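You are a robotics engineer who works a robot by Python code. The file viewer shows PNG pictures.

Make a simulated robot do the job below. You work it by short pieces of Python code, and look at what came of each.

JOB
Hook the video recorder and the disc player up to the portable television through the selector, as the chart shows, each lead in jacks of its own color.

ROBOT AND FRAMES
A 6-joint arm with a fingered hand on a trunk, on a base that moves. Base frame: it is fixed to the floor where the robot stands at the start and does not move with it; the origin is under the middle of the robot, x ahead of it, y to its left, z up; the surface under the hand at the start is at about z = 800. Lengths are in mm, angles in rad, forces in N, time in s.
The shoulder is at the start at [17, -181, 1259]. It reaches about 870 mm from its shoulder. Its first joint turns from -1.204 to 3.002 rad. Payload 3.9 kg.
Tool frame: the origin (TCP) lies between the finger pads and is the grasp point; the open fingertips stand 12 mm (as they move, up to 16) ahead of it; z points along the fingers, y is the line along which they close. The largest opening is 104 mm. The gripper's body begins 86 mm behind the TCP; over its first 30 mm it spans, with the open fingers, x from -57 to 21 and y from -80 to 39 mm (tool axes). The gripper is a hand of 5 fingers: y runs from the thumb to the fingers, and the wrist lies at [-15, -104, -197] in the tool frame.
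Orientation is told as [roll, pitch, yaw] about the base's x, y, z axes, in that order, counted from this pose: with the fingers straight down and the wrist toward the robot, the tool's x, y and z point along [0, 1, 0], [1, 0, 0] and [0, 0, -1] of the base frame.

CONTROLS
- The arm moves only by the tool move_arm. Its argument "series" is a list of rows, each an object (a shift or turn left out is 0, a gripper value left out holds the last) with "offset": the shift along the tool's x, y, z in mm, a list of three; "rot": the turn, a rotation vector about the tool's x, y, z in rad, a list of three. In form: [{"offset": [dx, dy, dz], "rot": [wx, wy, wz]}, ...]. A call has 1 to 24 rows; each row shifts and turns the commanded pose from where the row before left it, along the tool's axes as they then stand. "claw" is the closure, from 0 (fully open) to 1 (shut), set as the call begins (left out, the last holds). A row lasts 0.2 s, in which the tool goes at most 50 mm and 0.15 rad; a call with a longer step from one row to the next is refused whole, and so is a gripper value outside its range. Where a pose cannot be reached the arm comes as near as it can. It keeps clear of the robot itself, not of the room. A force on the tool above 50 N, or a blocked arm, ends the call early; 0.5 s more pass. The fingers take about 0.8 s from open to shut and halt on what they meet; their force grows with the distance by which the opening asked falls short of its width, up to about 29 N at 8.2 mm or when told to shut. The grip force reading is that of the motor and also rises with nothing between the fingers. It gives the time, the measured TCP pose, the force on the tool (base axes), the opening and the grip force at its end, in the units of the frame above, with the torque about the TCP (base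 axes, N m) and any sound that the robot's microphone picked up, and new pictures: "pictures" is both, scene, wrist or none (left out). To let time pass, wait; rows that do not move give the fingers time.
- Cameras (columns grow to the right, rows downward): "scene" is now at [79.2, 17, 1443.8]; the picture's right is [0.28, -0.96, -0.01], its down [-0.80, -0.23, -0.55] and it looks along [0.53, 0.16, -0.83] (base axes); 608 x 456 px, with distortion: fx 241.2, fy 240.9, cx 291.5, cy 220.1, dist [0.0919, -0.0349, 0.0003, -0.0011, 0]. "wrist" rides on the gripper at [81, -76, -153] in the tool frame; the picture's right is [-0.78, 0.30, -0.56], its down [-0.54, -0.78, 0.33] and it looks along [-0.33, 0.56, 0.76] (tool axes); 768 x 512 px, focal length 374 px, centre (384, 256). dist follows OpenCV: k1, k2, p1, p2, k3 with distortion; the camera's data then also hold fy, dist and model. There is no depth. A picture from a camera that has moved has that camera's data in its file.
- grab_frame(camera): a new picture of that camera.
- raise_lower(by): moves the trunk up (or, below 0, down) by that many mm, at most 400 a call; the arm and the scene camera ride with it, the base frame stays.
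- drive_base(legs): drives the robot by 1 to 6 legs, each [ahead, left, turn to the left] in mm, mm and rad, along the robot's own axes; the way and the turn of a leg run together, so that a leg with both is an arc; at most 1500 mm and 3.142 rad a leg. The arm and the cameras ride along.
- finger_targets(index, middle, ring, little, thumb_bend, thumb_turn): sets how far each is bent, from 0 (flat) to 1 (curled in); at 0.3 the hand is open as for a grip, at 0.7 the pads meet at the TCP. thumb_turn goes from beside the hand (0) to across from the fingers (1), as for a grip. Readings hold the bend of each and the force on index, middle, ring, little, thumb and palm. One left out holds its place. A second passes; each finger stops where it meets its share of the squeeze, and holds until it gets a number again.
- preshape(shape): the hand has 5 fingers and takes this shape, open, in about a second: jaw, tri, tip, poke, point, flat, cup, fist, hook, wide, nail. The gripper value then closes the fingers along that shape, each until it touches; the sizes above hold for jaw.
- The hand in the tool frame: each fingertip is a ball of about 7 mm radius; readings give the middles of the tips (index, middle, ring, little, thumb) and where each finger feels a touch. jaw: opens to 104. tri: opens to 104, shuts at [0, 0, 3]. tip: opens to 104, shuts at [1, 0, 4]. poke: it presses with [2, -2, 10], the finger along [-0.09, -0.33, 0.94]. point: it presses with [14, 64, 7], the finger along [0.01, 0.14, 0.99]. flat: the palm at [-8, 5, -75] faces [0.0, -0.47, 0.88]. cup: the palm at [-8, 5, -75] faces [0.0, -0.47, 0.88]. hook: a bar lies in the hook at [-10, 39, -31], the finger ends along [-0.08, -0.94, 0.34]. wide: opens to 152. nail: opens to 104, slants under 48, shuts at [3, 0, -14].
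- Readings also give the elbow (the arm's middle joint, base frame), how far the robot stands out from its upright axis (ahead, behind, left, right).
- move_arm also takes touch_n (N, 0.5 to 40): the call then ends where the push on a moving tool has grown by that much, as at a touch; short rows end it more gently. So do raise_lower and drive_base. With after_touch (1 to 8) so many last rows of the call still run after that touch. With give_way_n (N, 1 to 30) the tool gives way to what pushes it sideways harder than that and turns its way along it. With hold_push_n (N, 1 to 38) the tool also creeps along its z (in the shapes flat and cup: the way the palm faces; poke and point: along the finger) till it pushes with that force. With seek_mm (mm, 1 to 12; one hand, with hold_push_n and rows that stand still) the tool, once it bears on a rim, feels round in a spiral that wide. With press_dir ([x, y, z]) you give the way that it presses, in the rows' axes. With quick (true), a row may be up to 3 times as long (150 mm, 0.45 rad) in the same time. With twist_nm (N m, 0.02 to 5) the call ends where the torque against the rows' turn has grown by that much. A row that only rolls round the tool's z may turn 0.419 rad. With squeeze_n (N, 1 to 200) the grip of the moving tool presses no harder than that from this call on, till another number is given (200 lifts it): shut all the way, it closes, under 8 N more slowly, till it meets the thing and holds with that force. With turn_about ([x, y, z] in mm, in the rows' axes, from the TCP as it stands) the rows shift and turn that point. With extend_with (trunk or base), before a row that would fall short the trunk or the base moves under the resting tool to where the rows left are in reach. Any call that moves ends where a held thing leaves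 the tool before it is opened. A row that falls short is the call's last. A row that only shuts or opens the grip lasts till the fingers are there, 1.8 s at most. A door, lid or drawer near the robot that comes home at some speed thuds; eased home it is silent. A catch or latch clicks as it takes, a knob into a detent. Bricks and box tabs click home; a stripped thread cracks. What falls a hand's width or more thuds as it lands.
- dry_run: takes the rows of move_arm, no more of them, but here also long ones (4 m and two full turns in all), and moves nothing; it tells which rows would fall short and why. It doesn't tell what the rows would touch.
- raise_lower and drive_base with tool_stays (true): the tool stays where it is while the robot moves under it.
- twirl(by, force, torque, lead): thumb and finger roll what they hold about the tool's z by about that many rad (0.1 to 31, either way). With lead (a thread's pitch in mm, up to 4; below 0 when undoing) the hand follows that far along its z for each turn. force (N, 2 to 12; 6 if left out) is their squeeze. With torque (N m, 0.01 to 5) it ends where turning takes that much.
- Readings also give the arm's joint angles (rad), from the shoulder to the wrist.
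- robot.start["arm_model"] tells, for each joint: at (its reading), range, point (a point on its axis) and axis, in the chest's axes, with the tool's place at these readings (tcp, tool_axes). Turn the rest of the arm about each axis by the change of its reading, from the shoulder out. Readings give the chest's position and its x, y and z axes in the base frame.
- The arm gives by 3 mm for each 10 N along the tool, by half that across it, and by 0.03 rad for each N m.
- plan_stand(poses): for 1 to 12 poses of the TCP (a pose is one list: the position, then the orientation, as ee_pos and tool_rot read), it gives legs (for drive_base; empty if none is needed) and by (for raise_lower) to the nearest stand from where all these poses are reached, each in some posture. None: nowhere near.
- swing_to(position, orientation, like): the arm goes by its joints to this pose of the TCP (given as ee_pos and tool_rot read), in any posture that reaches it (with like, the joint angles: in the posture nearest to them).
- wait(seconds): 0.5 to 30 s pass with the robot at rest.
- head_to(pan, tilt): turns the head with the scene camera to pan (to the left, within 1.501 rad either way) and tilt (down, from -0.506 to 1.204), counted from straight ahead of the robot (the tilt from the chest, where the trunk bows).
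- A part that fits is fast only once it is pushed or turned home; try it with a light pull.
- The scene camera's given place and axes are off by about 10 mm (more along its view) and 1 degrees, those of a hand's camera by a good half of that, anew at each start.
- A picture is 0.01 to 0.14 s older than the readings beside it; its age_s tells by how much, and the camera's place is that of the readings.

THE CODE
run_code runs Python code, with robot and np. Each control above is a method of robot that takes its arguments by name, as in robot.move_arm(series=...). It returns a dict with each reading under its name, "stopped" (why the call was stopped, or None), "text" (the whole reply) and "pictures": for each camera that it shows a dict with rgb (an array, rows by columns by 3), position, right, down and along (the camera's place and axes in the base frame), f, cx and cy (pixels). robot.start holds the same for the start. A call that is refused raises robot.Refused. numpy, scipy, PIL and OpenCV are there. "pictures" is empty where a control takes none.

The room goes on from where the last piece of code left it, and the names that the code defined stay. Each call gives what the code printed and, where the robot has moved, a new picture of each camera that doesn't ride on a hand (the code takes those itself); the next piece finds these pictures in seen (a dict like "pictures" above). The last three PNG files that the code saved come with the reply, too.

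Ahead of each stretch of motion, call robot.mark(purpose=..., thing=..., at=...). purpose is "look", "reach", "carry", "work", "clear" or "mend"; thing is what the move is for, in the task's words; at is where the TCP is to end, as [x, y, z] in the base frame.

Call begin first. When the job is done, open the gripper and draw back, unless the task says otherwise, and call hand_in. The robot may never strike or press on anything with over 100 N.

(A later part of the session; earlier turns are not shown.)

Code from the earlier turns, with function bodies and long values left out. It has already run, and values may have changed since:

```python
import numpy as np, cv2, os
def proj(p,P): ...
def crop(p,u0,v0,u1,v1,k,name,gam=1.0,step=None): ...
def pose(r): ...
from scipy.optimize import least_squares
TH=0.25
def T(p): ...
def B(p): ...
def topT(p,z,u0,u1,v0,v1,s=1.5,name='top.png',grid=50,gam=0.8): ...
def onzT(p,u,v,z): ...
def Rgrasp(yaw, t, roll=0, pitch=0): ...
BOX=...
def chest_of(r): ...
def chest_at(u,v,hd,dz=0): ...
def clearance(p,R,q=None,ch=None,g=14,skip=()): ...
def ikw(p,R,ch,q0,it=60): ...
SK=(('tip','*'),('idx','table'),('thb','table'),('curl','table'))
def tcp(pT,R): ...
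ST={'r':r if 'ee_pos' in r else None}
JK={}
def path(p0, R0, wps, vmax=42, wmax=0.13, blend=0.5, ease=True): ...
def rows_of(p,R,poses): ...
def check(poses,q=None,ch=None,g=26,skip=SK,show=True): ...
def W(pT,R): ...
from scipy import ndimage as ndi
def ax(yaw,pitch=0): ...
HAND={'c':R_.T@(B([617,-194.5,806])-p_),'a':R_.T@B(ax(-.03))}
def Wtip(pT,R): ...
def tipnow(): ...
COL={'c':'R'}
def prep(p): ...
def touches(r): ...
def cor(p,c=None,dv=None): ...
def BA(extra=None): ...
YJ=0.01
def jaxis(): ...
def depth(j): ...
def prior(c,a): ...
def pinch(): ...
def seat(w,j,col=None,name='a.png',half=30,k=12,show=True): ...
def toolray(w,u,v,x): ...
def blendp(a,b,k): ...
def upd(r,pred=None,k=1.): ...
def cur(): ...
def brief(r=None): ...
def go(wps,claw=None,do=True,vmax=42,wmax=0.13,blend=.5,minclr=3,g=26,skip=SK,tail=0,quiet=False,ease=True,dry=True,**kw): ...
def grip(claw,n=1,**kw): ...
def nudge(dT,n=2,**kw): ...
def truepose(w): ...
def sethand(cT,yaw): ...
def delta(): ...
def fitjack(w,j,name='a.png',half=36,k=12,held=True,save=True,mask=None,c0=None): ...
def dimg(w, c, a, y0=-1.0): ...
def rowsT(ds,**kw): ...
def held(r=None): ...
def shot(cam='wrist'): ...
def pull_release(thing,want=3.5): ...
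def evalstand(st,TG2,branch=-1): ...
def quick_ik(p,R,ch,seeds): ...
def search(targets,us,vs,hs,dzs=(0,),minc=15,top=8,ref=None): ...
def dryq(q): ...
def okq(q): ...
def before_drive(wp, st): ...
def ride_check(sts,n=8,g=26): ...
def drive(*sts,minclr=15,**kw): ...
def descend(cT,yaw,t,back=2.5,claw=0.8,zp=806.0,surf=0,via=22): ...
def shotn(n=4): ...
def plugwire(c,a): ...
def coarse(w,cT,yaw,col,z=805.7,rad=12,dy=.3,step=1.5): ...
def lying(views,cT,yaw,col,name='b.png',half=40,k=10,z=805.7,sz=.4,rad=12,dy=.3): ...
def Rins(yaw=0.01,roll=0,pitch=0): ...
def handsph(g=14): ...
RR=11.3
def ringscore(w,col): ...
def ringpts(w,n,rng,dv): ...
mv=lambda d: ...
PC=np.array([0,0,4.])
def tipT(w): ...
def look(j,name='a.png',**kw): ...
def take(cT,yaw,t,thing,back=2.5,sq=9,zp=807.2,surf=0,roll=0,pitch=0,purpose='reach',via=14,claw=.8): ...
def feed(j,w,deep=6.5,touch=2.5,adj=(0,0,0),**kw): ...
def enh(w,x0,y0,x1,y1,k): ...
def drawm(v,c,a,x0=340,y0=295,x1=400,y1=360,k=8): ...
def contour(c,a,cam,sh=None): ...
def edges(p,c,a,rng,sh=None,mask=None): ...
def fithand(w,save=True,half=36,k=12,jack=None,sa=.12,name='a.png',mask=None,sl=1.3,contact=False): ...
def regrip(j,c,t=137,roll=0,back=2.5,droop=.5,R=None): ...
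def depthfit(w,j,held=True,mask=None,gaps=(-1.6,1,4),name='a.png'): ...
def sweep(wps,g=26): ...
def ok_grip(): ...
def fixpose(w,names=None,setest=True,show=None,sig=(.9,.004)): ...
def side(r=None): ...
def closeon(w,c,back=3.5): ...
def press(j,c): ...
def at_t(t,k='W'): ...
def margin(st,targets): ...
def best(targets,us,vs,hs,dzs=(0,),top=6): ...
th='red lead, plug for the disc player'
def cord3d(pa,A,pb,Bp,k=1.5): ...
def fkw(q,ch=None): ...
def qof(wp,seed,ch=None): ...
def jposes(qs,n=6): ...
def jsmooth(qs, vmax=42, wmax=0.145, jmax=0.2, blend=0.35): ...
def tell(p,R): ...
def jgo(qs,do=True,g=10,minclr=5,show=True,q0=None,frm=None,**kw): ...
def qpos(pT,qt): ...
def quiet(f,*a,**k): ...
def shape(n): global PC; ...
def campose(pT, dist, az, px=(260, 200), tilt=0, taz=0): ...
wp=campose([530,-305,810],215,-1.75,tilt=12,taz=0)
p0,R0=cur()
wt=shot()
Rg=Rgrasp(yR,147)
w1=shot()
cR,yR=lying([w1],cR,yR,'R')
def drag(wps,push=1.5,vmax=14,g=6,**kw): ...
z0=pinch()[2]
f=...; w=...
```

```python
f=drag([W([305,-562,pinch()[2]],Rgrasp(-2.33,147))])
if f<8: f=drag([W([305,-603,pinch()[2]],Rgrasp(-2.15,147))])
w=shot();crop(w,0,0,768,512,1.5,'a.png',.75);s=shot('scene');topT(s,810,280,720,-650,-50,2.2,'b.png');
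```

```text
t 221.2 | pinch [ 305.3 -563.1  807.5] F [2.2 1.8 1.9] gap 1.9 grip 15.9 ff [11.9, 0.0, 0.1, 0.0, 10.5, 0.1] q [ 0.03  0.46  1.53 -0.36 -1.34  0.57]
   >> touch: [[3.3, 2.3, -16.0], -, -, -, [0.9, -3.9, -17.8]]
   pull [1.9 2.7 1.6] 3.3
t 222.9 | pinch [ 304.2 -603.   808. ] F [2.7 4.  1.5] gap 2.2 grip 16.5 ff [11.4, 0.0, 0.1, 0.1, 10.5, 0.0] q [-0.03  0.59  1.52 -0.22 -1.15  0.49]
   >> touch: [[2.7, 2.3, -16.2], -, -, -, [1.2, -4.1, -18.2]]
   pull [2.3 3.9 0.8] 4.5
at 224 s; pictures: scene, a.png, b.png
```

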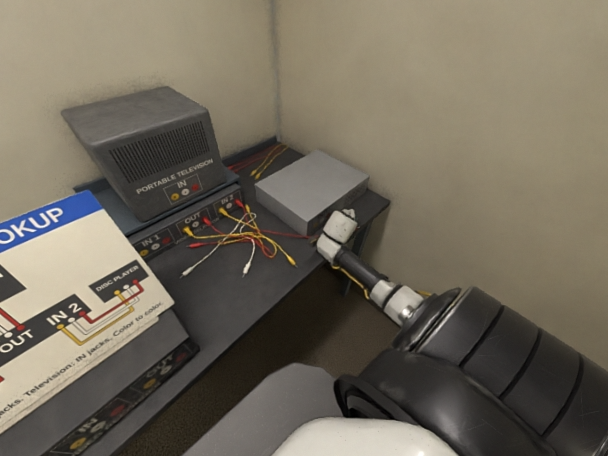

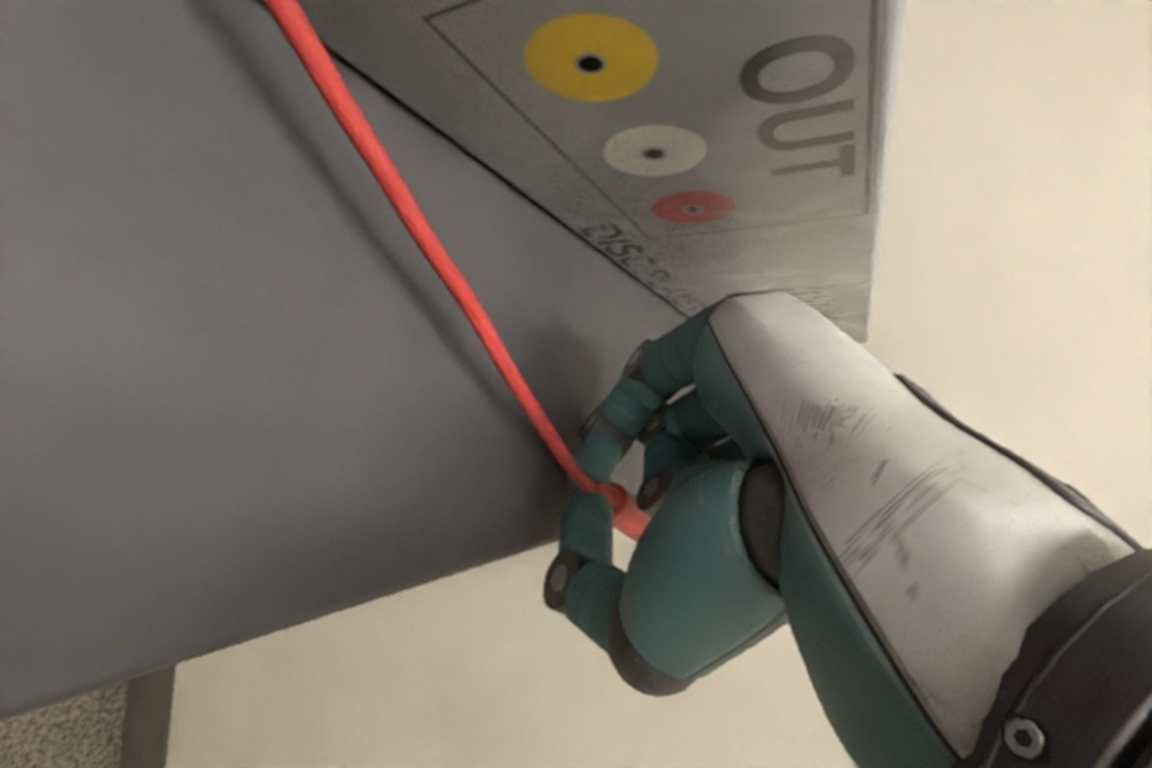

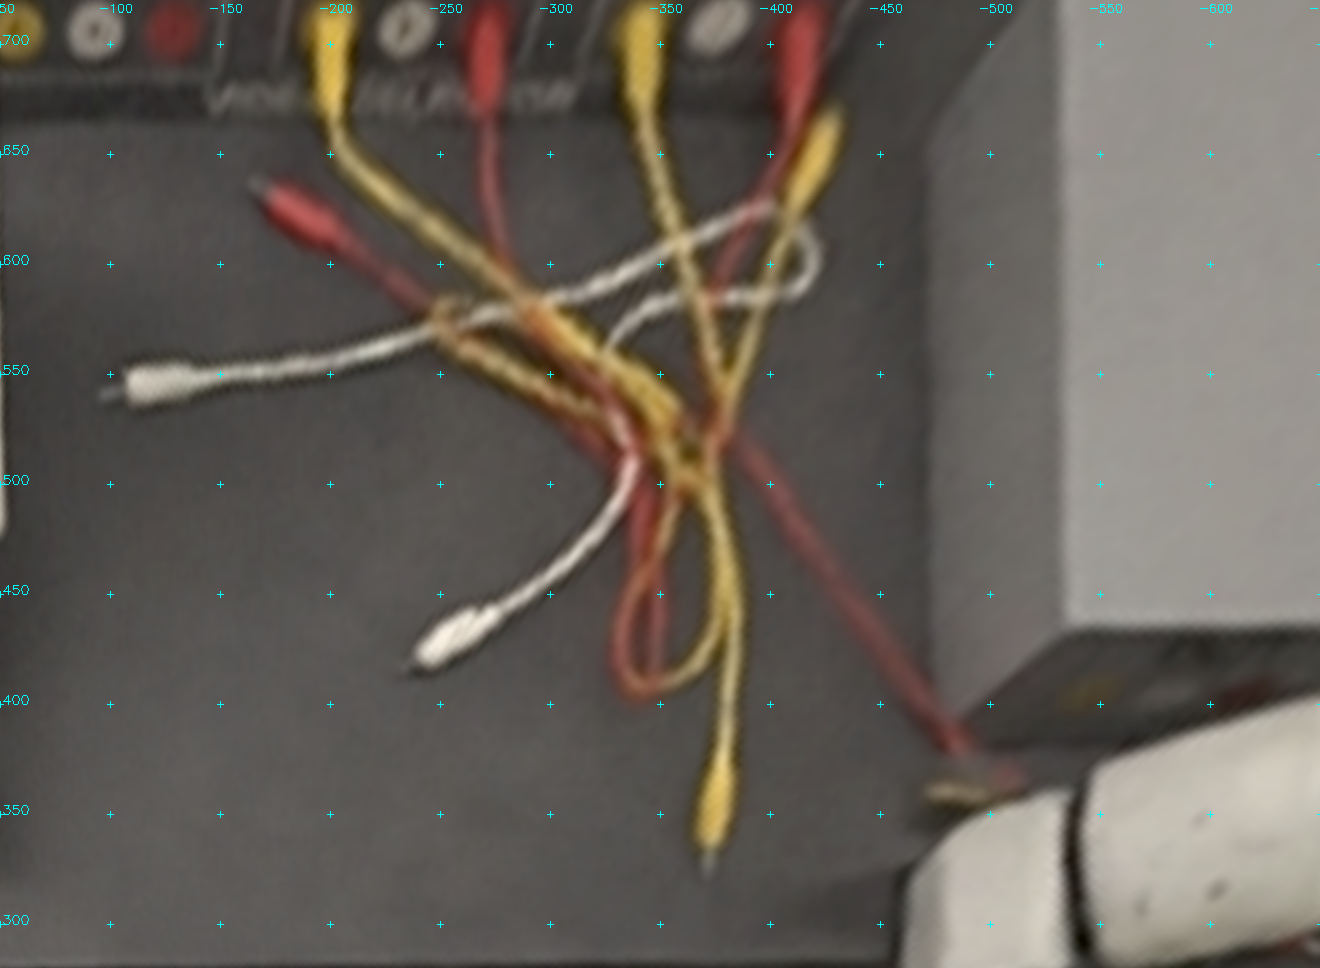

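```python
wd0=w
f=drag([W([304,-624,pinch()[2]],Rgrasp(-2.08,147))])
wd1=shot()
HAND.update(c=PC+np.array([-20,0,5.]),a=np.array([-.84,0,.54]))
qc=np.array(ST['r']['joint angles'])
qB=qof(W([308,-612,824],Rgrasp(-1.6,145)),qc)
qC=qof(W([314,-594,822],Rgrasp(-.35,142)),[0,1.1,.9,-.9,1.1,.3]);qD=qof(W([314,-592,809.5],Rgrasp(-.12,142)),qC)
print(qB.round(2),qC.round(2),qD.round(2))
for wr in([-.3,0,.35],[-.45,0,.5],[-.6,0,.6],[-.2,0,.2]):
    qm=qpos([314,-603,828],[-.4,1.1,1.5]+wr);_,tx=quiet(jgo,[qB,qm,qC,qD],do=False);L=tx.strip().split('\n');print(wr,tell(*fkw(qm)),qm.round(2),L[0][:90],L[-1][:60])
```

```text
t 225.6 | pinch [ 305.2 -622.9  807.4] F [1.5 3.5 0.9] gap 2.2 grip 16.3 ff [11.1, 0.0, 0.0, 0.1, 10.1, 0.1] q [-0.05  0.66  1.49 -0.14 -1.06  0.46]
   >> touch: [[2.5, 1.9, -16.5], -, -, -, [0.7, -4.3, -18.8]]
   pull [1.7 3.6 1.2] 4.0
[-0.29  0.86  0.    1.62  0.08 -0.7   0.23] [-0.02  0.96  0.    0.82 -1.01  1.09  0.47] [ 0.27  0.89  0.    0.47 -1.26  1.41  0.21]
[-0.3, 0, 0.35] [ 314.   -603.    828.     -1.05    4.     13.  ] [-0.45  0.97  0.    1.44 -0.3   0.    0.35] rows 17 [(12.0, 'curl', 'disc', 10), (41.0, 'palm', 'table', 16), (128.0, 'wrist', 'wallR' every row is in reach
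[-0.45, 0, 0.5] [ 314.   -603.    828.     -1.06    3.     13.  ] [-0.45  0.98  0.    1.42 -0.45  0.    0.5 ] rows 17 [(15.0, 'curl', 'disc', 10), (41.0, 'palm', 'table', 16), (128.0, 'wrist', 'wallR' every row is in reach
[-0.6, 0, 0.6] [ 314.   -603.    828.     -1.04    1.     15.  ] [-0.45  0.98  0.    1.41 -0.6   0.    0.6 ] rows 17 [(19.0, 'curl', 'disc', 10), (41.0, 'palm', 'table', 16), (128.0, 'wrist', 'wallR' every row is in reach
[-0.2, 0, 0.2] [ 314.   -603.    828.     -1.01    3.     14.  ] [-0.46  0.97  0.    1.46 -0.2   0.    0.2 ] rows 17 [(9.0, 'curl', 'disc', 10), (41.0, 'palm', 'table', 16), (128.0, 'wrist', 'wallR', every row is in reach
at 226 s; pictures: scene
```

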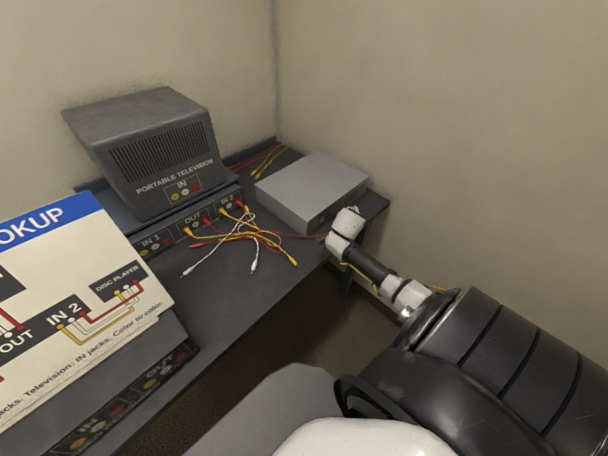

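```python
qm=qpos([314,-603,828],[-.4,1.1,1.5,-.6,0,.6]);qD=qof(W([316,-590,811],Rgrasp(-.12,142)),qC)
robot.mark(purpose='carry',thing=th+', laid before its jack',at=fkw(qD)[0].tolist())
jgo([qB,qm,qC,qD],show=False,g=4)
wd2=shot();crop(wd2,0,0,768,512,1.5,'a.png',.75);print(ST['r']['force'])
```

```text
rows 17 [(19.0, 'curl', 'disc', 10), (42.0, 'palm', 'table', 16), (130.0, 'wrist', 'wallR', 16)]
t 230.7 | pinch [ 315.1 -593.7  810.8] F [ 0.5  0.8 -1.2] gap 0.4 grip 7.1 ff [5.4, 0.0, 0.1, 0.0, 5.7, 0.0] q [ 0.22  0.91  0.55 -1.23  1.38  0.26]
   >> touch: [[1.5, 1.4, -15.9], -, -, -, [-0.1, -4.1, -17.5]]
   miss [-1.  -3.7 -0.2]
[0.3, 0.9, -1.2]
at 231 s; pictures: scene, a.png
```

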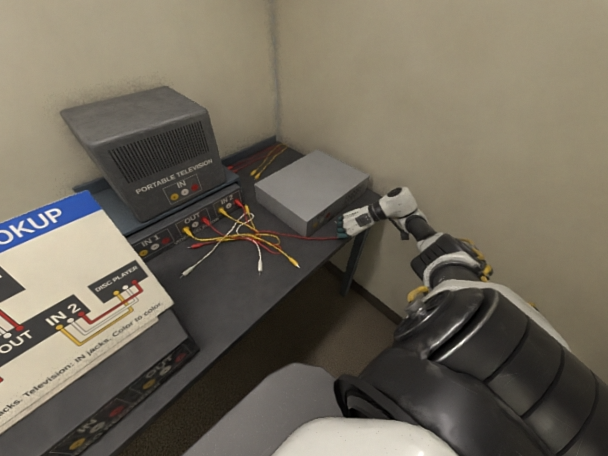

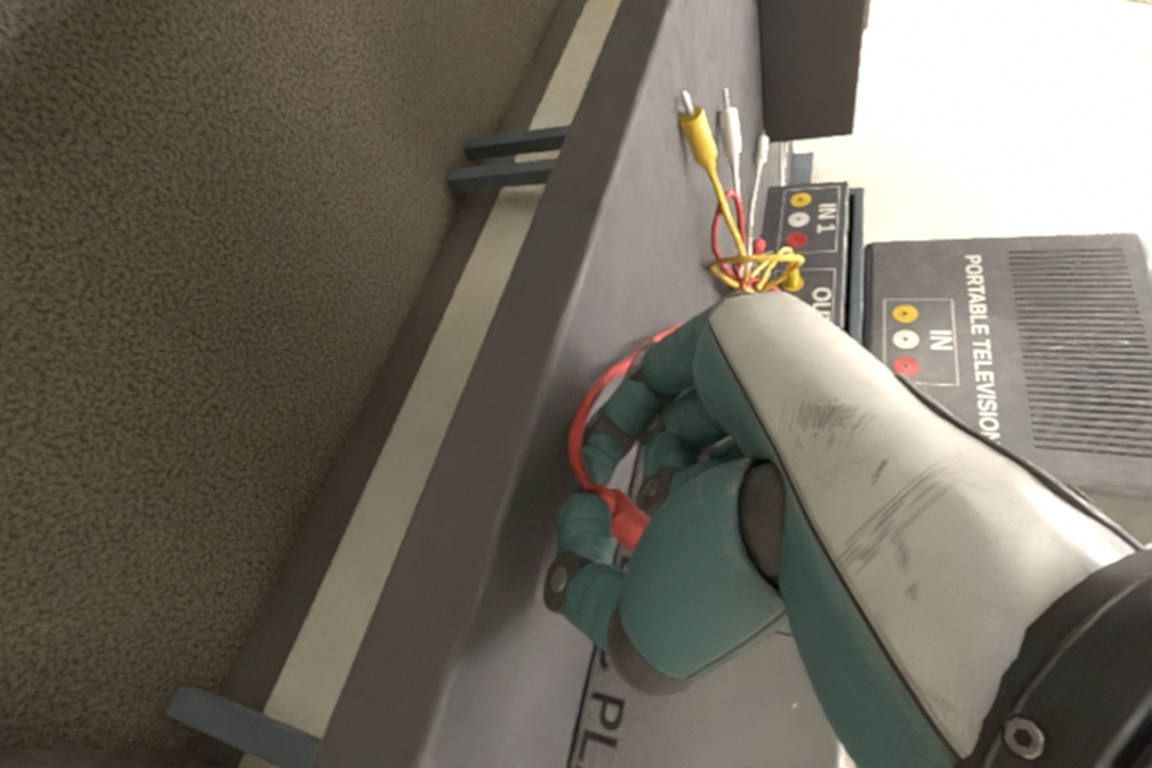

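```python
robot.mark(purpose='reach',thing=th,at=(cur()[0]+B([15,0,0])).tolist())
rowsT([[0,0,-2],[0,0,0]],claw=.79)
w0=shot()
p0,R0=cur();go([(p0+B([-14,0,45]),R0)],g=22,quiet=True)
w1=shot();crop(w0,0,0,768,512,1.5,'a.png',.75);crop(w1,0,0,768,512,1.5,'b.png',.75);
```

```text
t 232.2 | pinch [ 314.5 -593.4  808.3] F [ 0.1 -0.2 -0.6] gap 24.9 grip 0.1 ff [0.0, 0.0, 0.0, 0.1, 0.2, 0.0] q [ 0.23  0.9   0.54 -1.24  1.38  0.25]
t 233.7 | pinch [ 301.4 -591.9  853.9] F [ 0.7 -0.7 -0.4] gap 21.6 grip 0.1 ff [0.1, 0.0, 0.0, 0.0, 0.1, 0.1] q [ 0.02  1.03  0.8  -1.05  1.32  0.38]
at 234 s; pictures: scene, a.png, b.png
```

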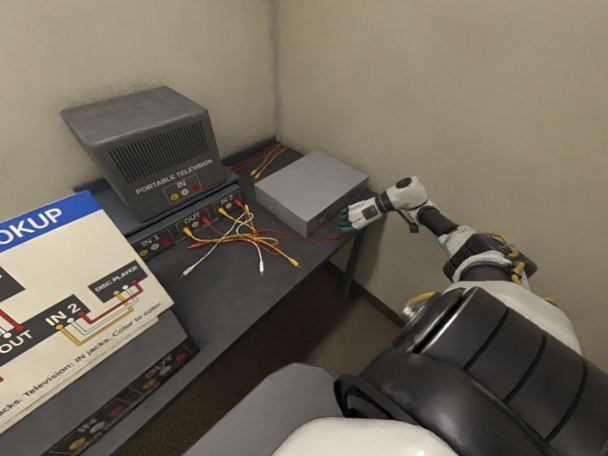

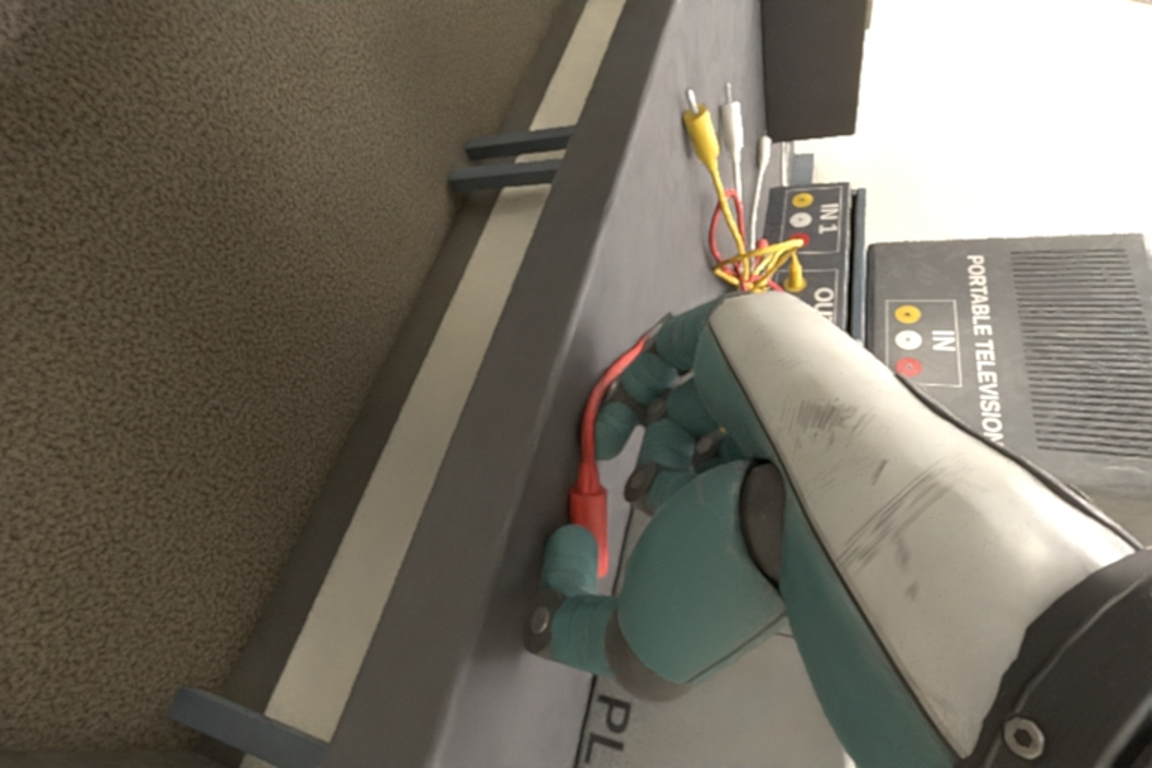

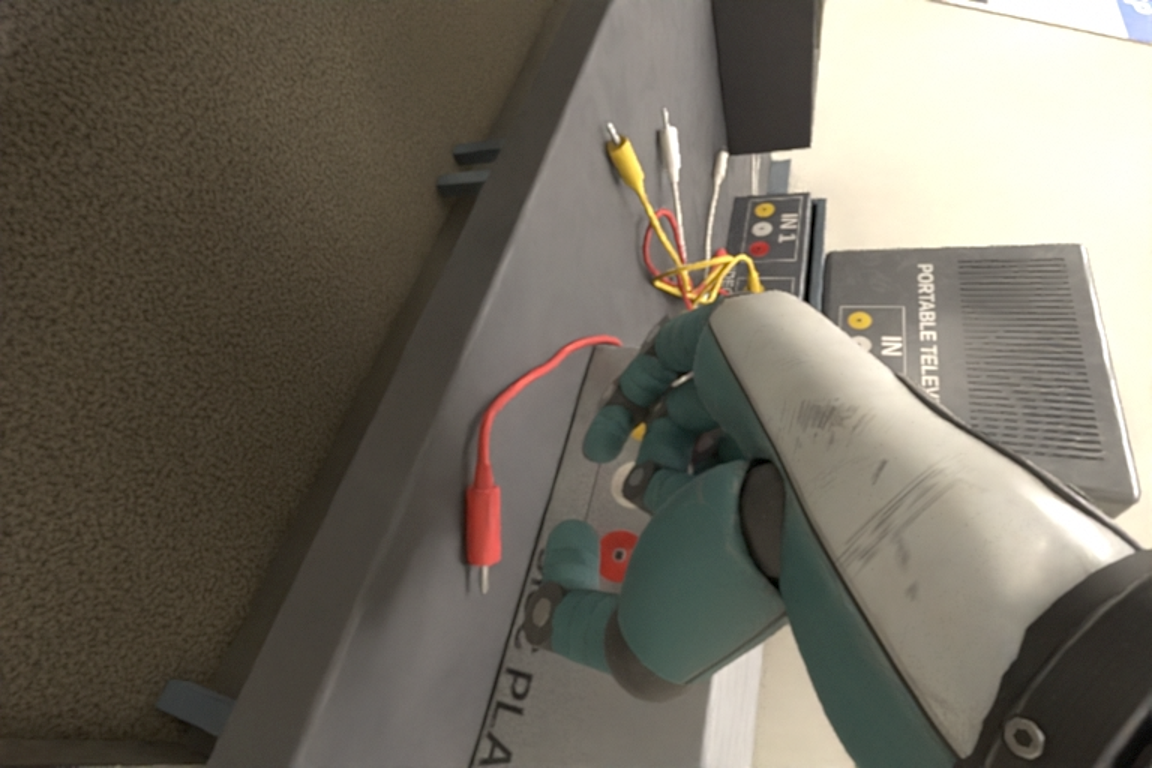

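```python
print(RR)
cR,yR=lying([w1],onzT(w1,323,350,806),-1.0,'R',name=None,dy=.4)
def darkspot(p,x,y,r=4):
    g=ndi.gaussian_filter(p['rgb'].astype(np.float32).max(2),.8);x0,y0=int(round(x)),int(round(y));sub=g[y0-r:y0+r+1,x0-r:x0+r+1];j,i=np.unravel_index(sub.argmin(),sub.shape);x0+=i-r;y0+=j-r
    sub=g[y0-r:y0+r+1,x0-r:x0+r+1];wt_=np.clip((sub.min()+np.percentile(sub,85))/2-sub,0,None);yy,xx=np.mgrid[-r:r+1,-r:r+1];return x0+(wt_*xx).sum()/wt_.sum(),y0+(wt_*yy).sum()/wt_.sum()
DOB=[(wd0,'dY',*darkspot(wd0,393.5,42,8)),(wd0,'dW',*darkspot(wd0,435,102,6)),(wd0,'dR',*darkspot(wd0,462,139,3)),(w1,'dR',*darkspot(w1,413,369,4))]
YJS={'i':YJ,'o':YJ,'t':YJ,'d':0.,'r':0.}
def fitgroup(obs,g,sy=.02):
    pics=list({id(o[0]):o[0] for o in obs}.values());J0=JK[g+'W'].copy()
    def jk(x): return {g+c:J0+x[:3]+k*33.8*np.array([-np.sin(x[3]),np.cos(x[3]),0]) for c,k in zip('YWR',(1,0,-1))}
    def f(x):
        J=jk(x);o=[]
        for p,n,u,v in obs:
            i=[id(q) for q in pics].index(id(p));o+=list((proj(cor(p,dv=x[4+6*i:10+6*i]),B(J[n]))[0]-[u,v])/.4)
        return np.r_[o,x[4:]/np.tile([.9]*3+[.004]*3,len(pics)),x[:3]/[6,6,2],x[3]/sy]
    s=least_squares(f,np.zeros(4+6*len(pics)),x_scale=np.r_[1,1,1,.01,np.tile([1,1,1,.003,.003,.003],len(pics))]);C=np.linalg.inv(s.jac.T@s.jac)
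    JK.update(jk(s.x));YJS[g]=float(s.x[3]);print({n:JK[n].round(1).tolist() for n in jk(s.x)},'yaw',round(s.x[3],3),'sd',np.sqrt(np.diag(C))[:4].round(3),'res',(s.fun[:2*len(obs)]*.4).round(1))
fitgroup(DOB,'d')
print([(n,proj(cor(wd1),B(JK[n]))[0].round(0)) for n in('dY','dW','dR')]);crop(wd1,250,0,620,230,3,'a.png',.75,step=20);
```

```text
11.3
lying [ 328.2 -604.9  806. ] yaw -0.877 pitch -0.026 n [54]
{'dY': [385.1, -524.9, 841.6], 'dW': [385.3, -558.7, 841.6], 'dR': [385.5, -592.5, 841.6]} yaw 0.006 sd [1.136 0.956 0.849 0.006] res [ 0.1  0.  -0.2 -0.1  0.   0.1  0.  -0. ]
[('dY', array([370., -24.])), ('dW', array([423.,  66.])), ('dR', array([454., 119.]))]
at 234 s; pictures: a.png
```

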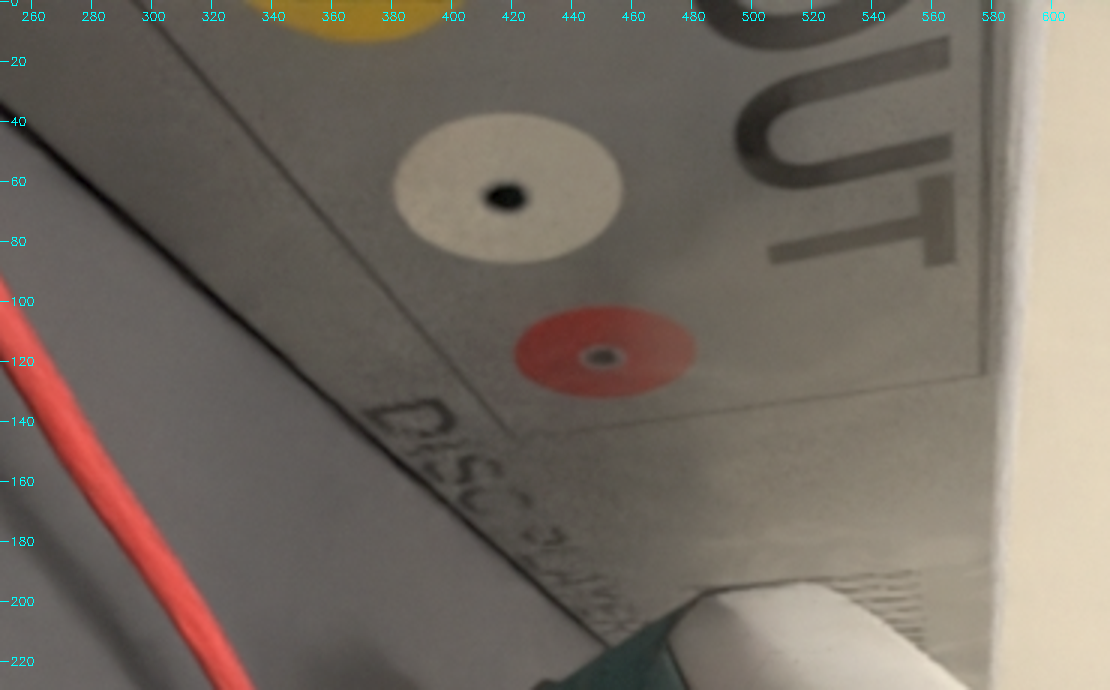

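```python
DOB+=[(wd1,'dW',*darkspot(wd1,418,65,8)),(wd1,'dR',*darkspot(wd1,450,118.5,4))];fitgroup(DOB,'d')
BOX['disc']=([385,-850,800],[661,-479,888])
shape('tip');Rg=Rgrasp(yR+.06,138);qc=np.array(ST['r']['joint angles'])
qh=qof(W(np.r_[cR[:2]-6*ax(yR)[:2],834],Rg),[-.4,1.05,1.35,-.5,.3,.5]);qg=qof(W([cR[0],cR[1],808],Rg),qh);print(qh.round(2),qg.round(2),clearance(*fkw(qg),qg,chest_of(ST['r']),22,SK)[:2])
print(clearance(*cur(),g=104,skip=SK)[:2])
r=upd(robot.preshape(shape='tip'),cur(),.3);brief()
_=jgo([qh],do=False,g=40)
```

```text
{'dY': [385.1, -524.5, 841.0], 'dW': [385.3, -558.3, 841.0], 'dR': [385.6, -592.1, 841.0]} yaw 0.007 sd [0.897 0.849 0.711 0.006] res [ 0.1  0.  -0.2 -0.1  0.   0.  -0.  -0.1  0.2 -0.  -0.1  0. ]
[-0.5   1.13  0.    1.38 -0.56  0.26  0.64] [-0.36  1.01  0.    1.24 -0.8   0.38  0.72] [(31.0, 'curl', 'disc'), (47.0, 'palm', 'table')]
[(59.0, 'curl', 'disc'), (87.0, 'palm', 'table')]
t 234.6 | pinch [ 315.1 -593.6  841.9] F [-0.1 -0.4  1.1] gap 91.9 grip 0.2 ff [0.0, 0.0, 0.0, 0.0, 0.0, 0.0] q [ 0.02  1.03  0.8  -1.05  1.32  0.38]
rows 7 [(30.0, 'curl', 'disc', 3), (73.0, 'palm', 'table', 6), (137.0, 'wrist', 'wallR', 0)]
   [ 330.   -605.    843.     -0.28   -3.      8.  ] [-0.09  1.05  0.92 -0.94  1.07  0.43]
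   [ 339.   -609.    844.     -0.54   -2.     11.  ] [-0.29  1.09  1.15 -0.75  0.67  0.53]
   [ 329.   -603.    837.     -0.77    0.     10.  ] [-0.47  1.13  1.34 -0.59  0.33  0.62]
every row is in reach
at 235 s; pictures: scene
```

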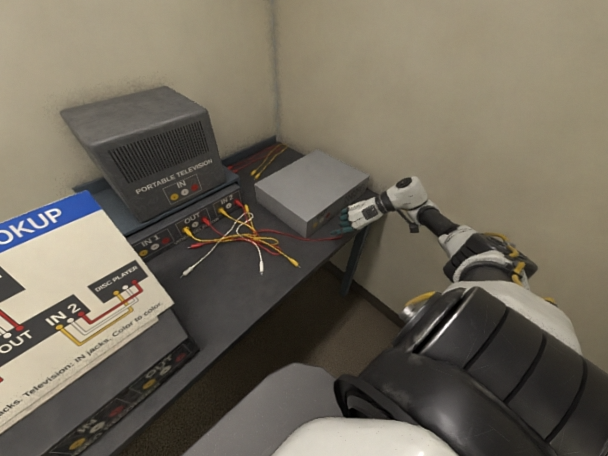

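```python
jgo([qh],g=40,show=False,claw=.8)
w2=shot();fixpose(w2,names=['dY','dW','dR']);c_,y_=lying([w2],cR,yR,'R');crop(w2,0,0,768,512,1.5,'a.png',.75);
```

```text
rows 7 [(30.0, 'curl', 'disc', 3), (73.0, 'palm', 'table', 6), (137.0, 'wrist', 'wallR', 0)]
t 236.7 | pinch [ 324.6 -600.6  833.4] F [ 0.6  0.9 -0.2] gap 20.5 grip 0.0 ff [0.0, 0.0, 0.0, 0.0, 0.0, 0.1] q [-0.52  1.15  1.41 -0.54  0.24  0.63]
fixpose {'dY': 21, 'dW': 10} med 0.24 tcp shift [-0.1  0.3 -1. ] vs est [-0.1  0.2 -1.1]
lying [ 326.4 -604.3  805.8] yaw -0.909 pitch 0.008 n [52]
at 237 s; pictures: scene, b.png, a.png
```

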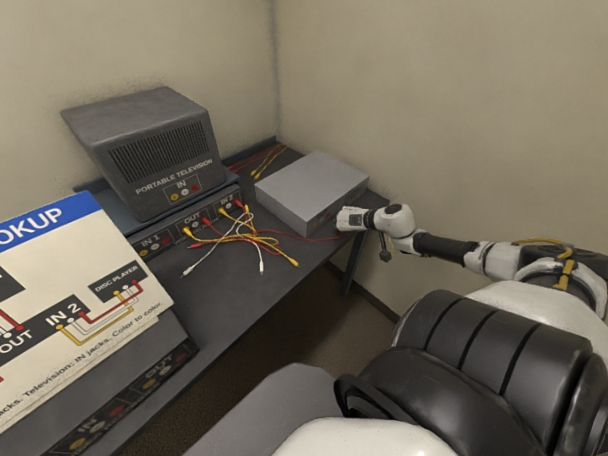

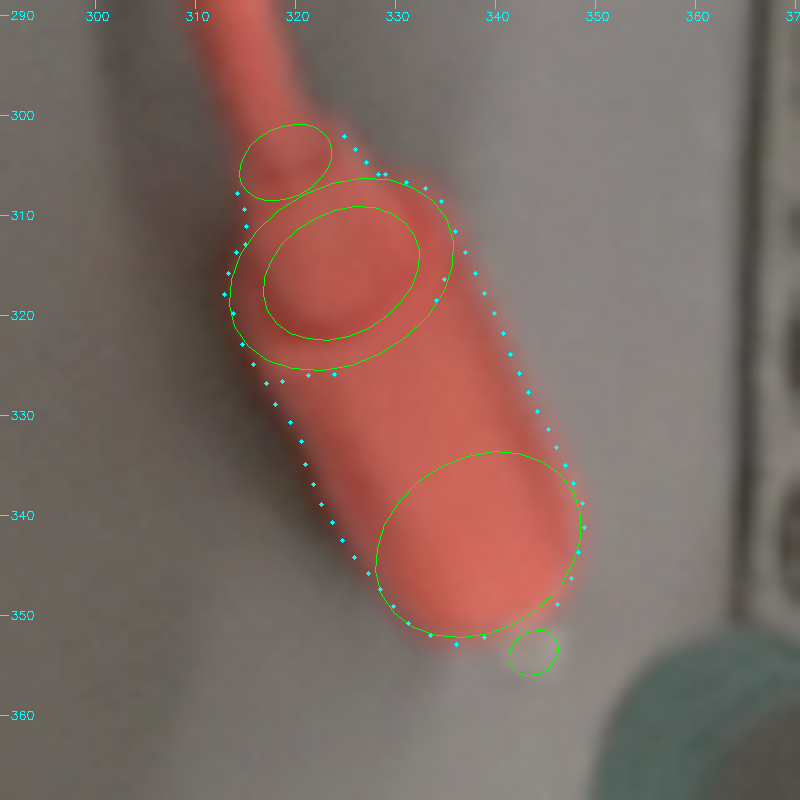

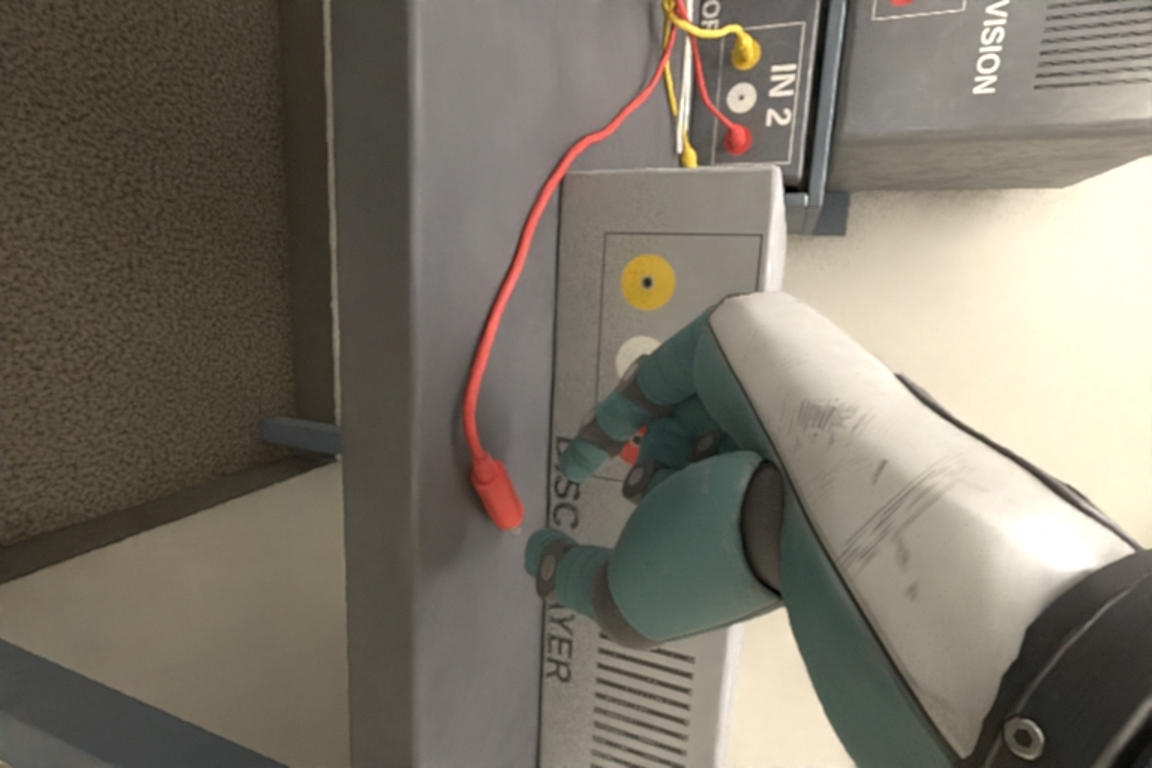

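```python
x,y,h0=ST['r']['robot x, y, heading'];stn=np.r_[T([x,y,0])[:2],h0-TH]
for du,dv,dh in[(0,0,0),(30,-20,0),(40,-40,0),(20,-60,0),(20,-20,-.1)]:
    ch=chest_at(stn[0]+du,stn[1]+dv,stn[2]+dh);print(du,dv,dh)
    for nm,wp,sd in[('pick',W([326,-604,808],Rgrasp(-.85,138)),[-.4,1.05,0,1.3,-.7,.35,.7]),('dR',W(JK['dR']-[8,0,0],Rgrasp(0,137)),[.3,.9,0,.6,-1.2,1.4,.2]),('dY',W(JK['dY']-[8,0,0],Rgrasp(0,137)),[.1,.9,0,1,-1.1,1.2,.4]),('P2',W([372,-372,808],Rgrasp(-3.1,147)),[.6,0,0,.9,-.8,-1.8,1.1])]:
        q,e=ikw(*wp,ch,np.array(sd),it=200);print('   ',nm,q[[0,1,3,4,5,6]].round(2),round(e,1))
```

```text
0 0 0
    pick [-0.37  1.    1.26 -0.82  0.34  0.76] 0.0
    dR [ 0.6   0.87  0.22 -1.48  1.56  0.06] 0.0
    dY [ 0.17  0.89  0.85 -1.22  1.33  0.36] 0.0
    P2 [ 0.56 -0.04  0.98 -0.78 -1.9   1.15] 0.0
30 -20 0
    pick [-0.6   1.07  1.49 -0.32  0.15  0.37] 0.0
    dR [ 0.22  0.93  0.65 -1.19  1.45  0.22] 0.0
    dY [-0.06  0.96  1.07 -1.06  1.2   0.39] 0.0
    P2 [ 0.45 -0.08  1.15 -0.83 -1.96  1.12] 0.0
40 -40 0
    pick [-0.69  1.09  1.66  0.07  0.   -0.01] 16.0
    dR [ 0.06  0.96  0.83 -1.09  1.35  0.28] 0.0
    dY [-0.17  0.99  1.19 -1.    1.11  0.41] 0.0
    P2 [ 0.41 -0.12  1.21 -0.87 -1.98  1.11] 0.0
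20 -60 0
    pick [-0.57  1.04  1.53 -0.72  0.1   0.73] 0.0
    dR [ 0.09  0.93  0.88 -1.14  1.32  0.34] 0.0
    dY [-0.1   0.93  1.21 -1.11  1.11  0.48] 0.0
    P2 [ 0.47 -0.16  1.11 -0.89 -1.97  1.16] 0.0
20 -20 -0.1
    pick [-0.25  0.93  1.3  -1.17  0.42  0.99] 0.0
    dR [ 0.5   0.8   0.5  -1.47  1.52  0.2 ] 0.0
    dY [ 0.22  0.8   0.95 -1.35  1.35  0.43] 0.0
    P2 [ 0.54 -0.17  0.99 -0.9  -1.88  1.13] 0.0
at 237 s; pictures: none, as the robot has not moved
```

```python
for ro in(-8,-12): print(ro,qof(W(JK['dR']-[8,0,0],Rgrasp(0,137,ro)),[.3,.9,.6,-1.2,1.4,.2]).round(2))
take(c_,-.86,138,th)
if ok_grip():
    Ri=Rgrasp(YJ+.04,140,-8);tp=JK['dR']-16*jaxis()+[0,0,1]
    robot.mark(purpose='carry',thing=th,at=Wtip(tp,Ri)[0].tolist())
    qa=qof(W([326,-599,830],Rgrasp(-.62,139,-2)),ST['r']['joint angles']);qb=qof(Wtip(tp-[8,0,0],Rgrasp(-.1,140,-7)),[.1,1,.9,-1.1,1.2,.3]);qc=qof(Wtip(tp,Ri),qb)
    jgo([qa,qb,qc],show=False)
    w=look('dR',sl=2);crop(w,200,150,560,460,3.4,'b.png',.8)
```

```text
-8 [ 0.36  0.91  0.    0.58 -1.38  1.39  0.19]
-12 [ 0.28  0.93  0.    0.7  -1.37  1.32  0.23]
t 238.5 | pinch [ 324.6 -602.2  809.1] F [-0.3 -0.   0.5] gap 20.8 grip 0.1 ff [0.1, 0.0, 0.1, 0.0, 0.0, 0.0] q [-0.41  1.03  1.31 -0.78  0.28  0.76]
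t 239.6 | pinch [ 327.1 -600.1  807.7] F [2.4 0.7 5.4] gap 8.2 grip 9.4 ff [11.7, 0.0, 0.0, 0.0, 6.3, 0.0] q [-0.4   1.02  1.3  -0.8   0.29  0.78]
   >> touch: [[2.0, 10.3, 8.6], -, -, -, [1.5, -5.0, 3.4]]
hand [ 0.5 -0.6  8.3] [-0.74  0.    0.67] (3.5, 2.5)
rows 8 [(34.0, 'curl', 'disc', 3), (51.0, 'palm', 'table', 0), (133.0, 'wrist', 'wallR', 7)]
t 242.0 | pinch [ 342.3 -592.3  847.1] F [ 1.3 -1.   0. ] gap 7.0 grip 3.4 ff [3.8, 0.0, 0.1, 0.0, 3.6, 0.0] q [ 0.19  0.99  0.74 -1.28  1.4   0.25]
   >> touch: [[2.3, 7.2, 5.1], -, -, -, [1.1, -5.5, 4.8]]
fixpose: no rings
in hand c [ 0.  0. 10.] a [-0.729 -0.133  0.671] out,ahead (4.4, 4.0) | yaw,pitch [-5.2 -1.3] n [22, 2, 1, 8, 6] ('tip-jack', array([-14.1,  -2.9,   0.9]))
at 242 s; pictures: scene, a.png, b.png
```

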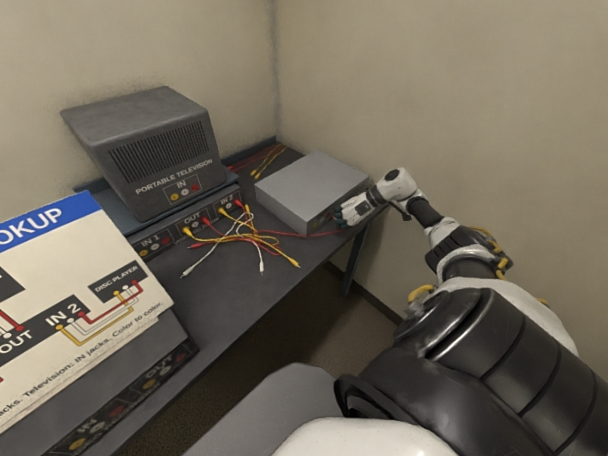

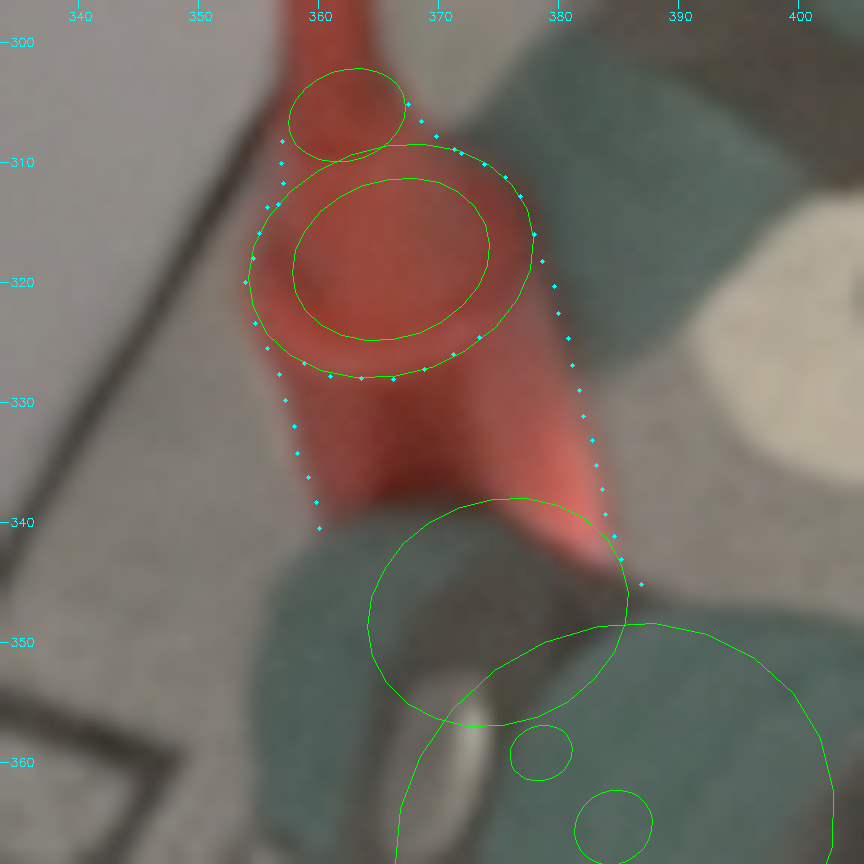

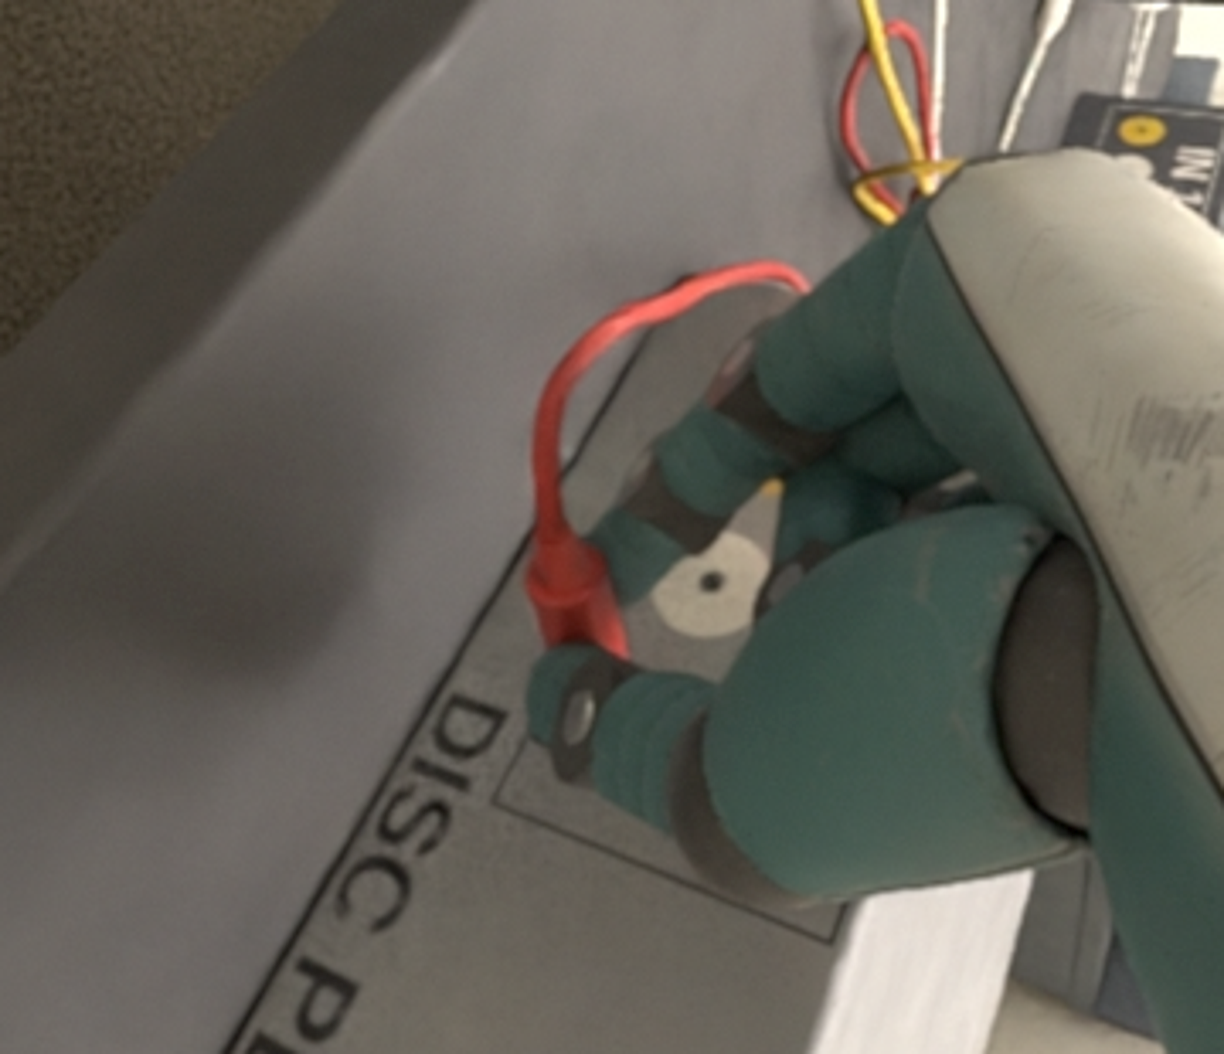

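```python
def fixholes(w,names,setest=True,r=5):
    obs=[]
    for n in names:
        u,v=proj(cor(w,dv=np.zeros(6)),B(JK[n]))[0];obs.append((n,*darkspot(w,u,v,r)))
    s=least_squares(lambda x:np.r_[np.concatenate([(proj(cor(w,dv=x),B(JK[n]))[0]-[u,v])/.4 for n,u,v in obs]),x/([1.3]*3+[.004]*3)],np.zeros(6),x_scale=[1,1,1,.003,.003,.003])
    w['dv']=s.x;p,R=truepose(w);print('holes',[(n,round(u,1),round(v,1)) for n,u,v in obs],'tcp shift',T(p-pose(w['r'])[0]).round(1))
    F=np.array(w['r']['force'])
    if setest: ST['est']=blendp(cur(),(p-(F/2. if np.linalg.norm(F)>1.8 else 0),R),.8)
fixholes(w,['dW']);fithand(w,jack='dR',sl=1,name=None)
d=tipT(w)-JK['dR']
if abs(d[1])<6 and abs(d[2])<5:
    robot.mark(purpose='work',thing=th,at=Wtip(JK['dR']+6*jaxis(),cur()[1])[0].tolist())
    feed('dR',w,adj=(0,.5,-.5),deep=9,touch=3.0)
    w=shot();crop(w,320,270,440,400,8,'b.png',.7);COL.update(c='R',ring=True);fixpose(w,setest=False);fithand(w,jack='dR',sl=1.5)
```

```text
holes [('dW', np.float64(408.8), np.float64(320.8))] tcp shift [-0.6  0.1 -1.2]
in hand c [-0.3 -0.1 10.3] a [-0.734 -0.156  0.661] out,ahead (4.5, 4.4) | yaw,pitch [-6.4 -0.6] n [21, 2, 1, 8, 6] ('tip-jack', array([-14.3,  -3.4,  -0. ]))
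t 244.6 | pinch [ 362.6 -589.5  845.2] F [-1.1 -0.   0.5] gap 6.3 grip 7.5 ff [5.9, 0.0, 0.1, 0.1, 5.5, 0.1] q [ 0.3   0.95  0.68 -1.37  1.42  0.25]
   >> touch: [[3.2, 6.6, 5.2], -, -, -, [0.6, -5.3, 4.7]]
   >> stopped in row 9: the force on the tool changed by as much as was asked; the commanded pose now lies on the row's line, as far along as the tool got
fixpose: no rings
in hand c [-0.6 -0.1  9.7] a [-0.795 -0.133  0.591] out,ahead (4.1, 3.9) | yaw,pitch [-4.4  4.6] n [19, 2, 1, 8, 9] ('tip-jack', array([6.5, 0.2, 2.3]))
at 245 s; pictures: scene, b.png, a.png
```

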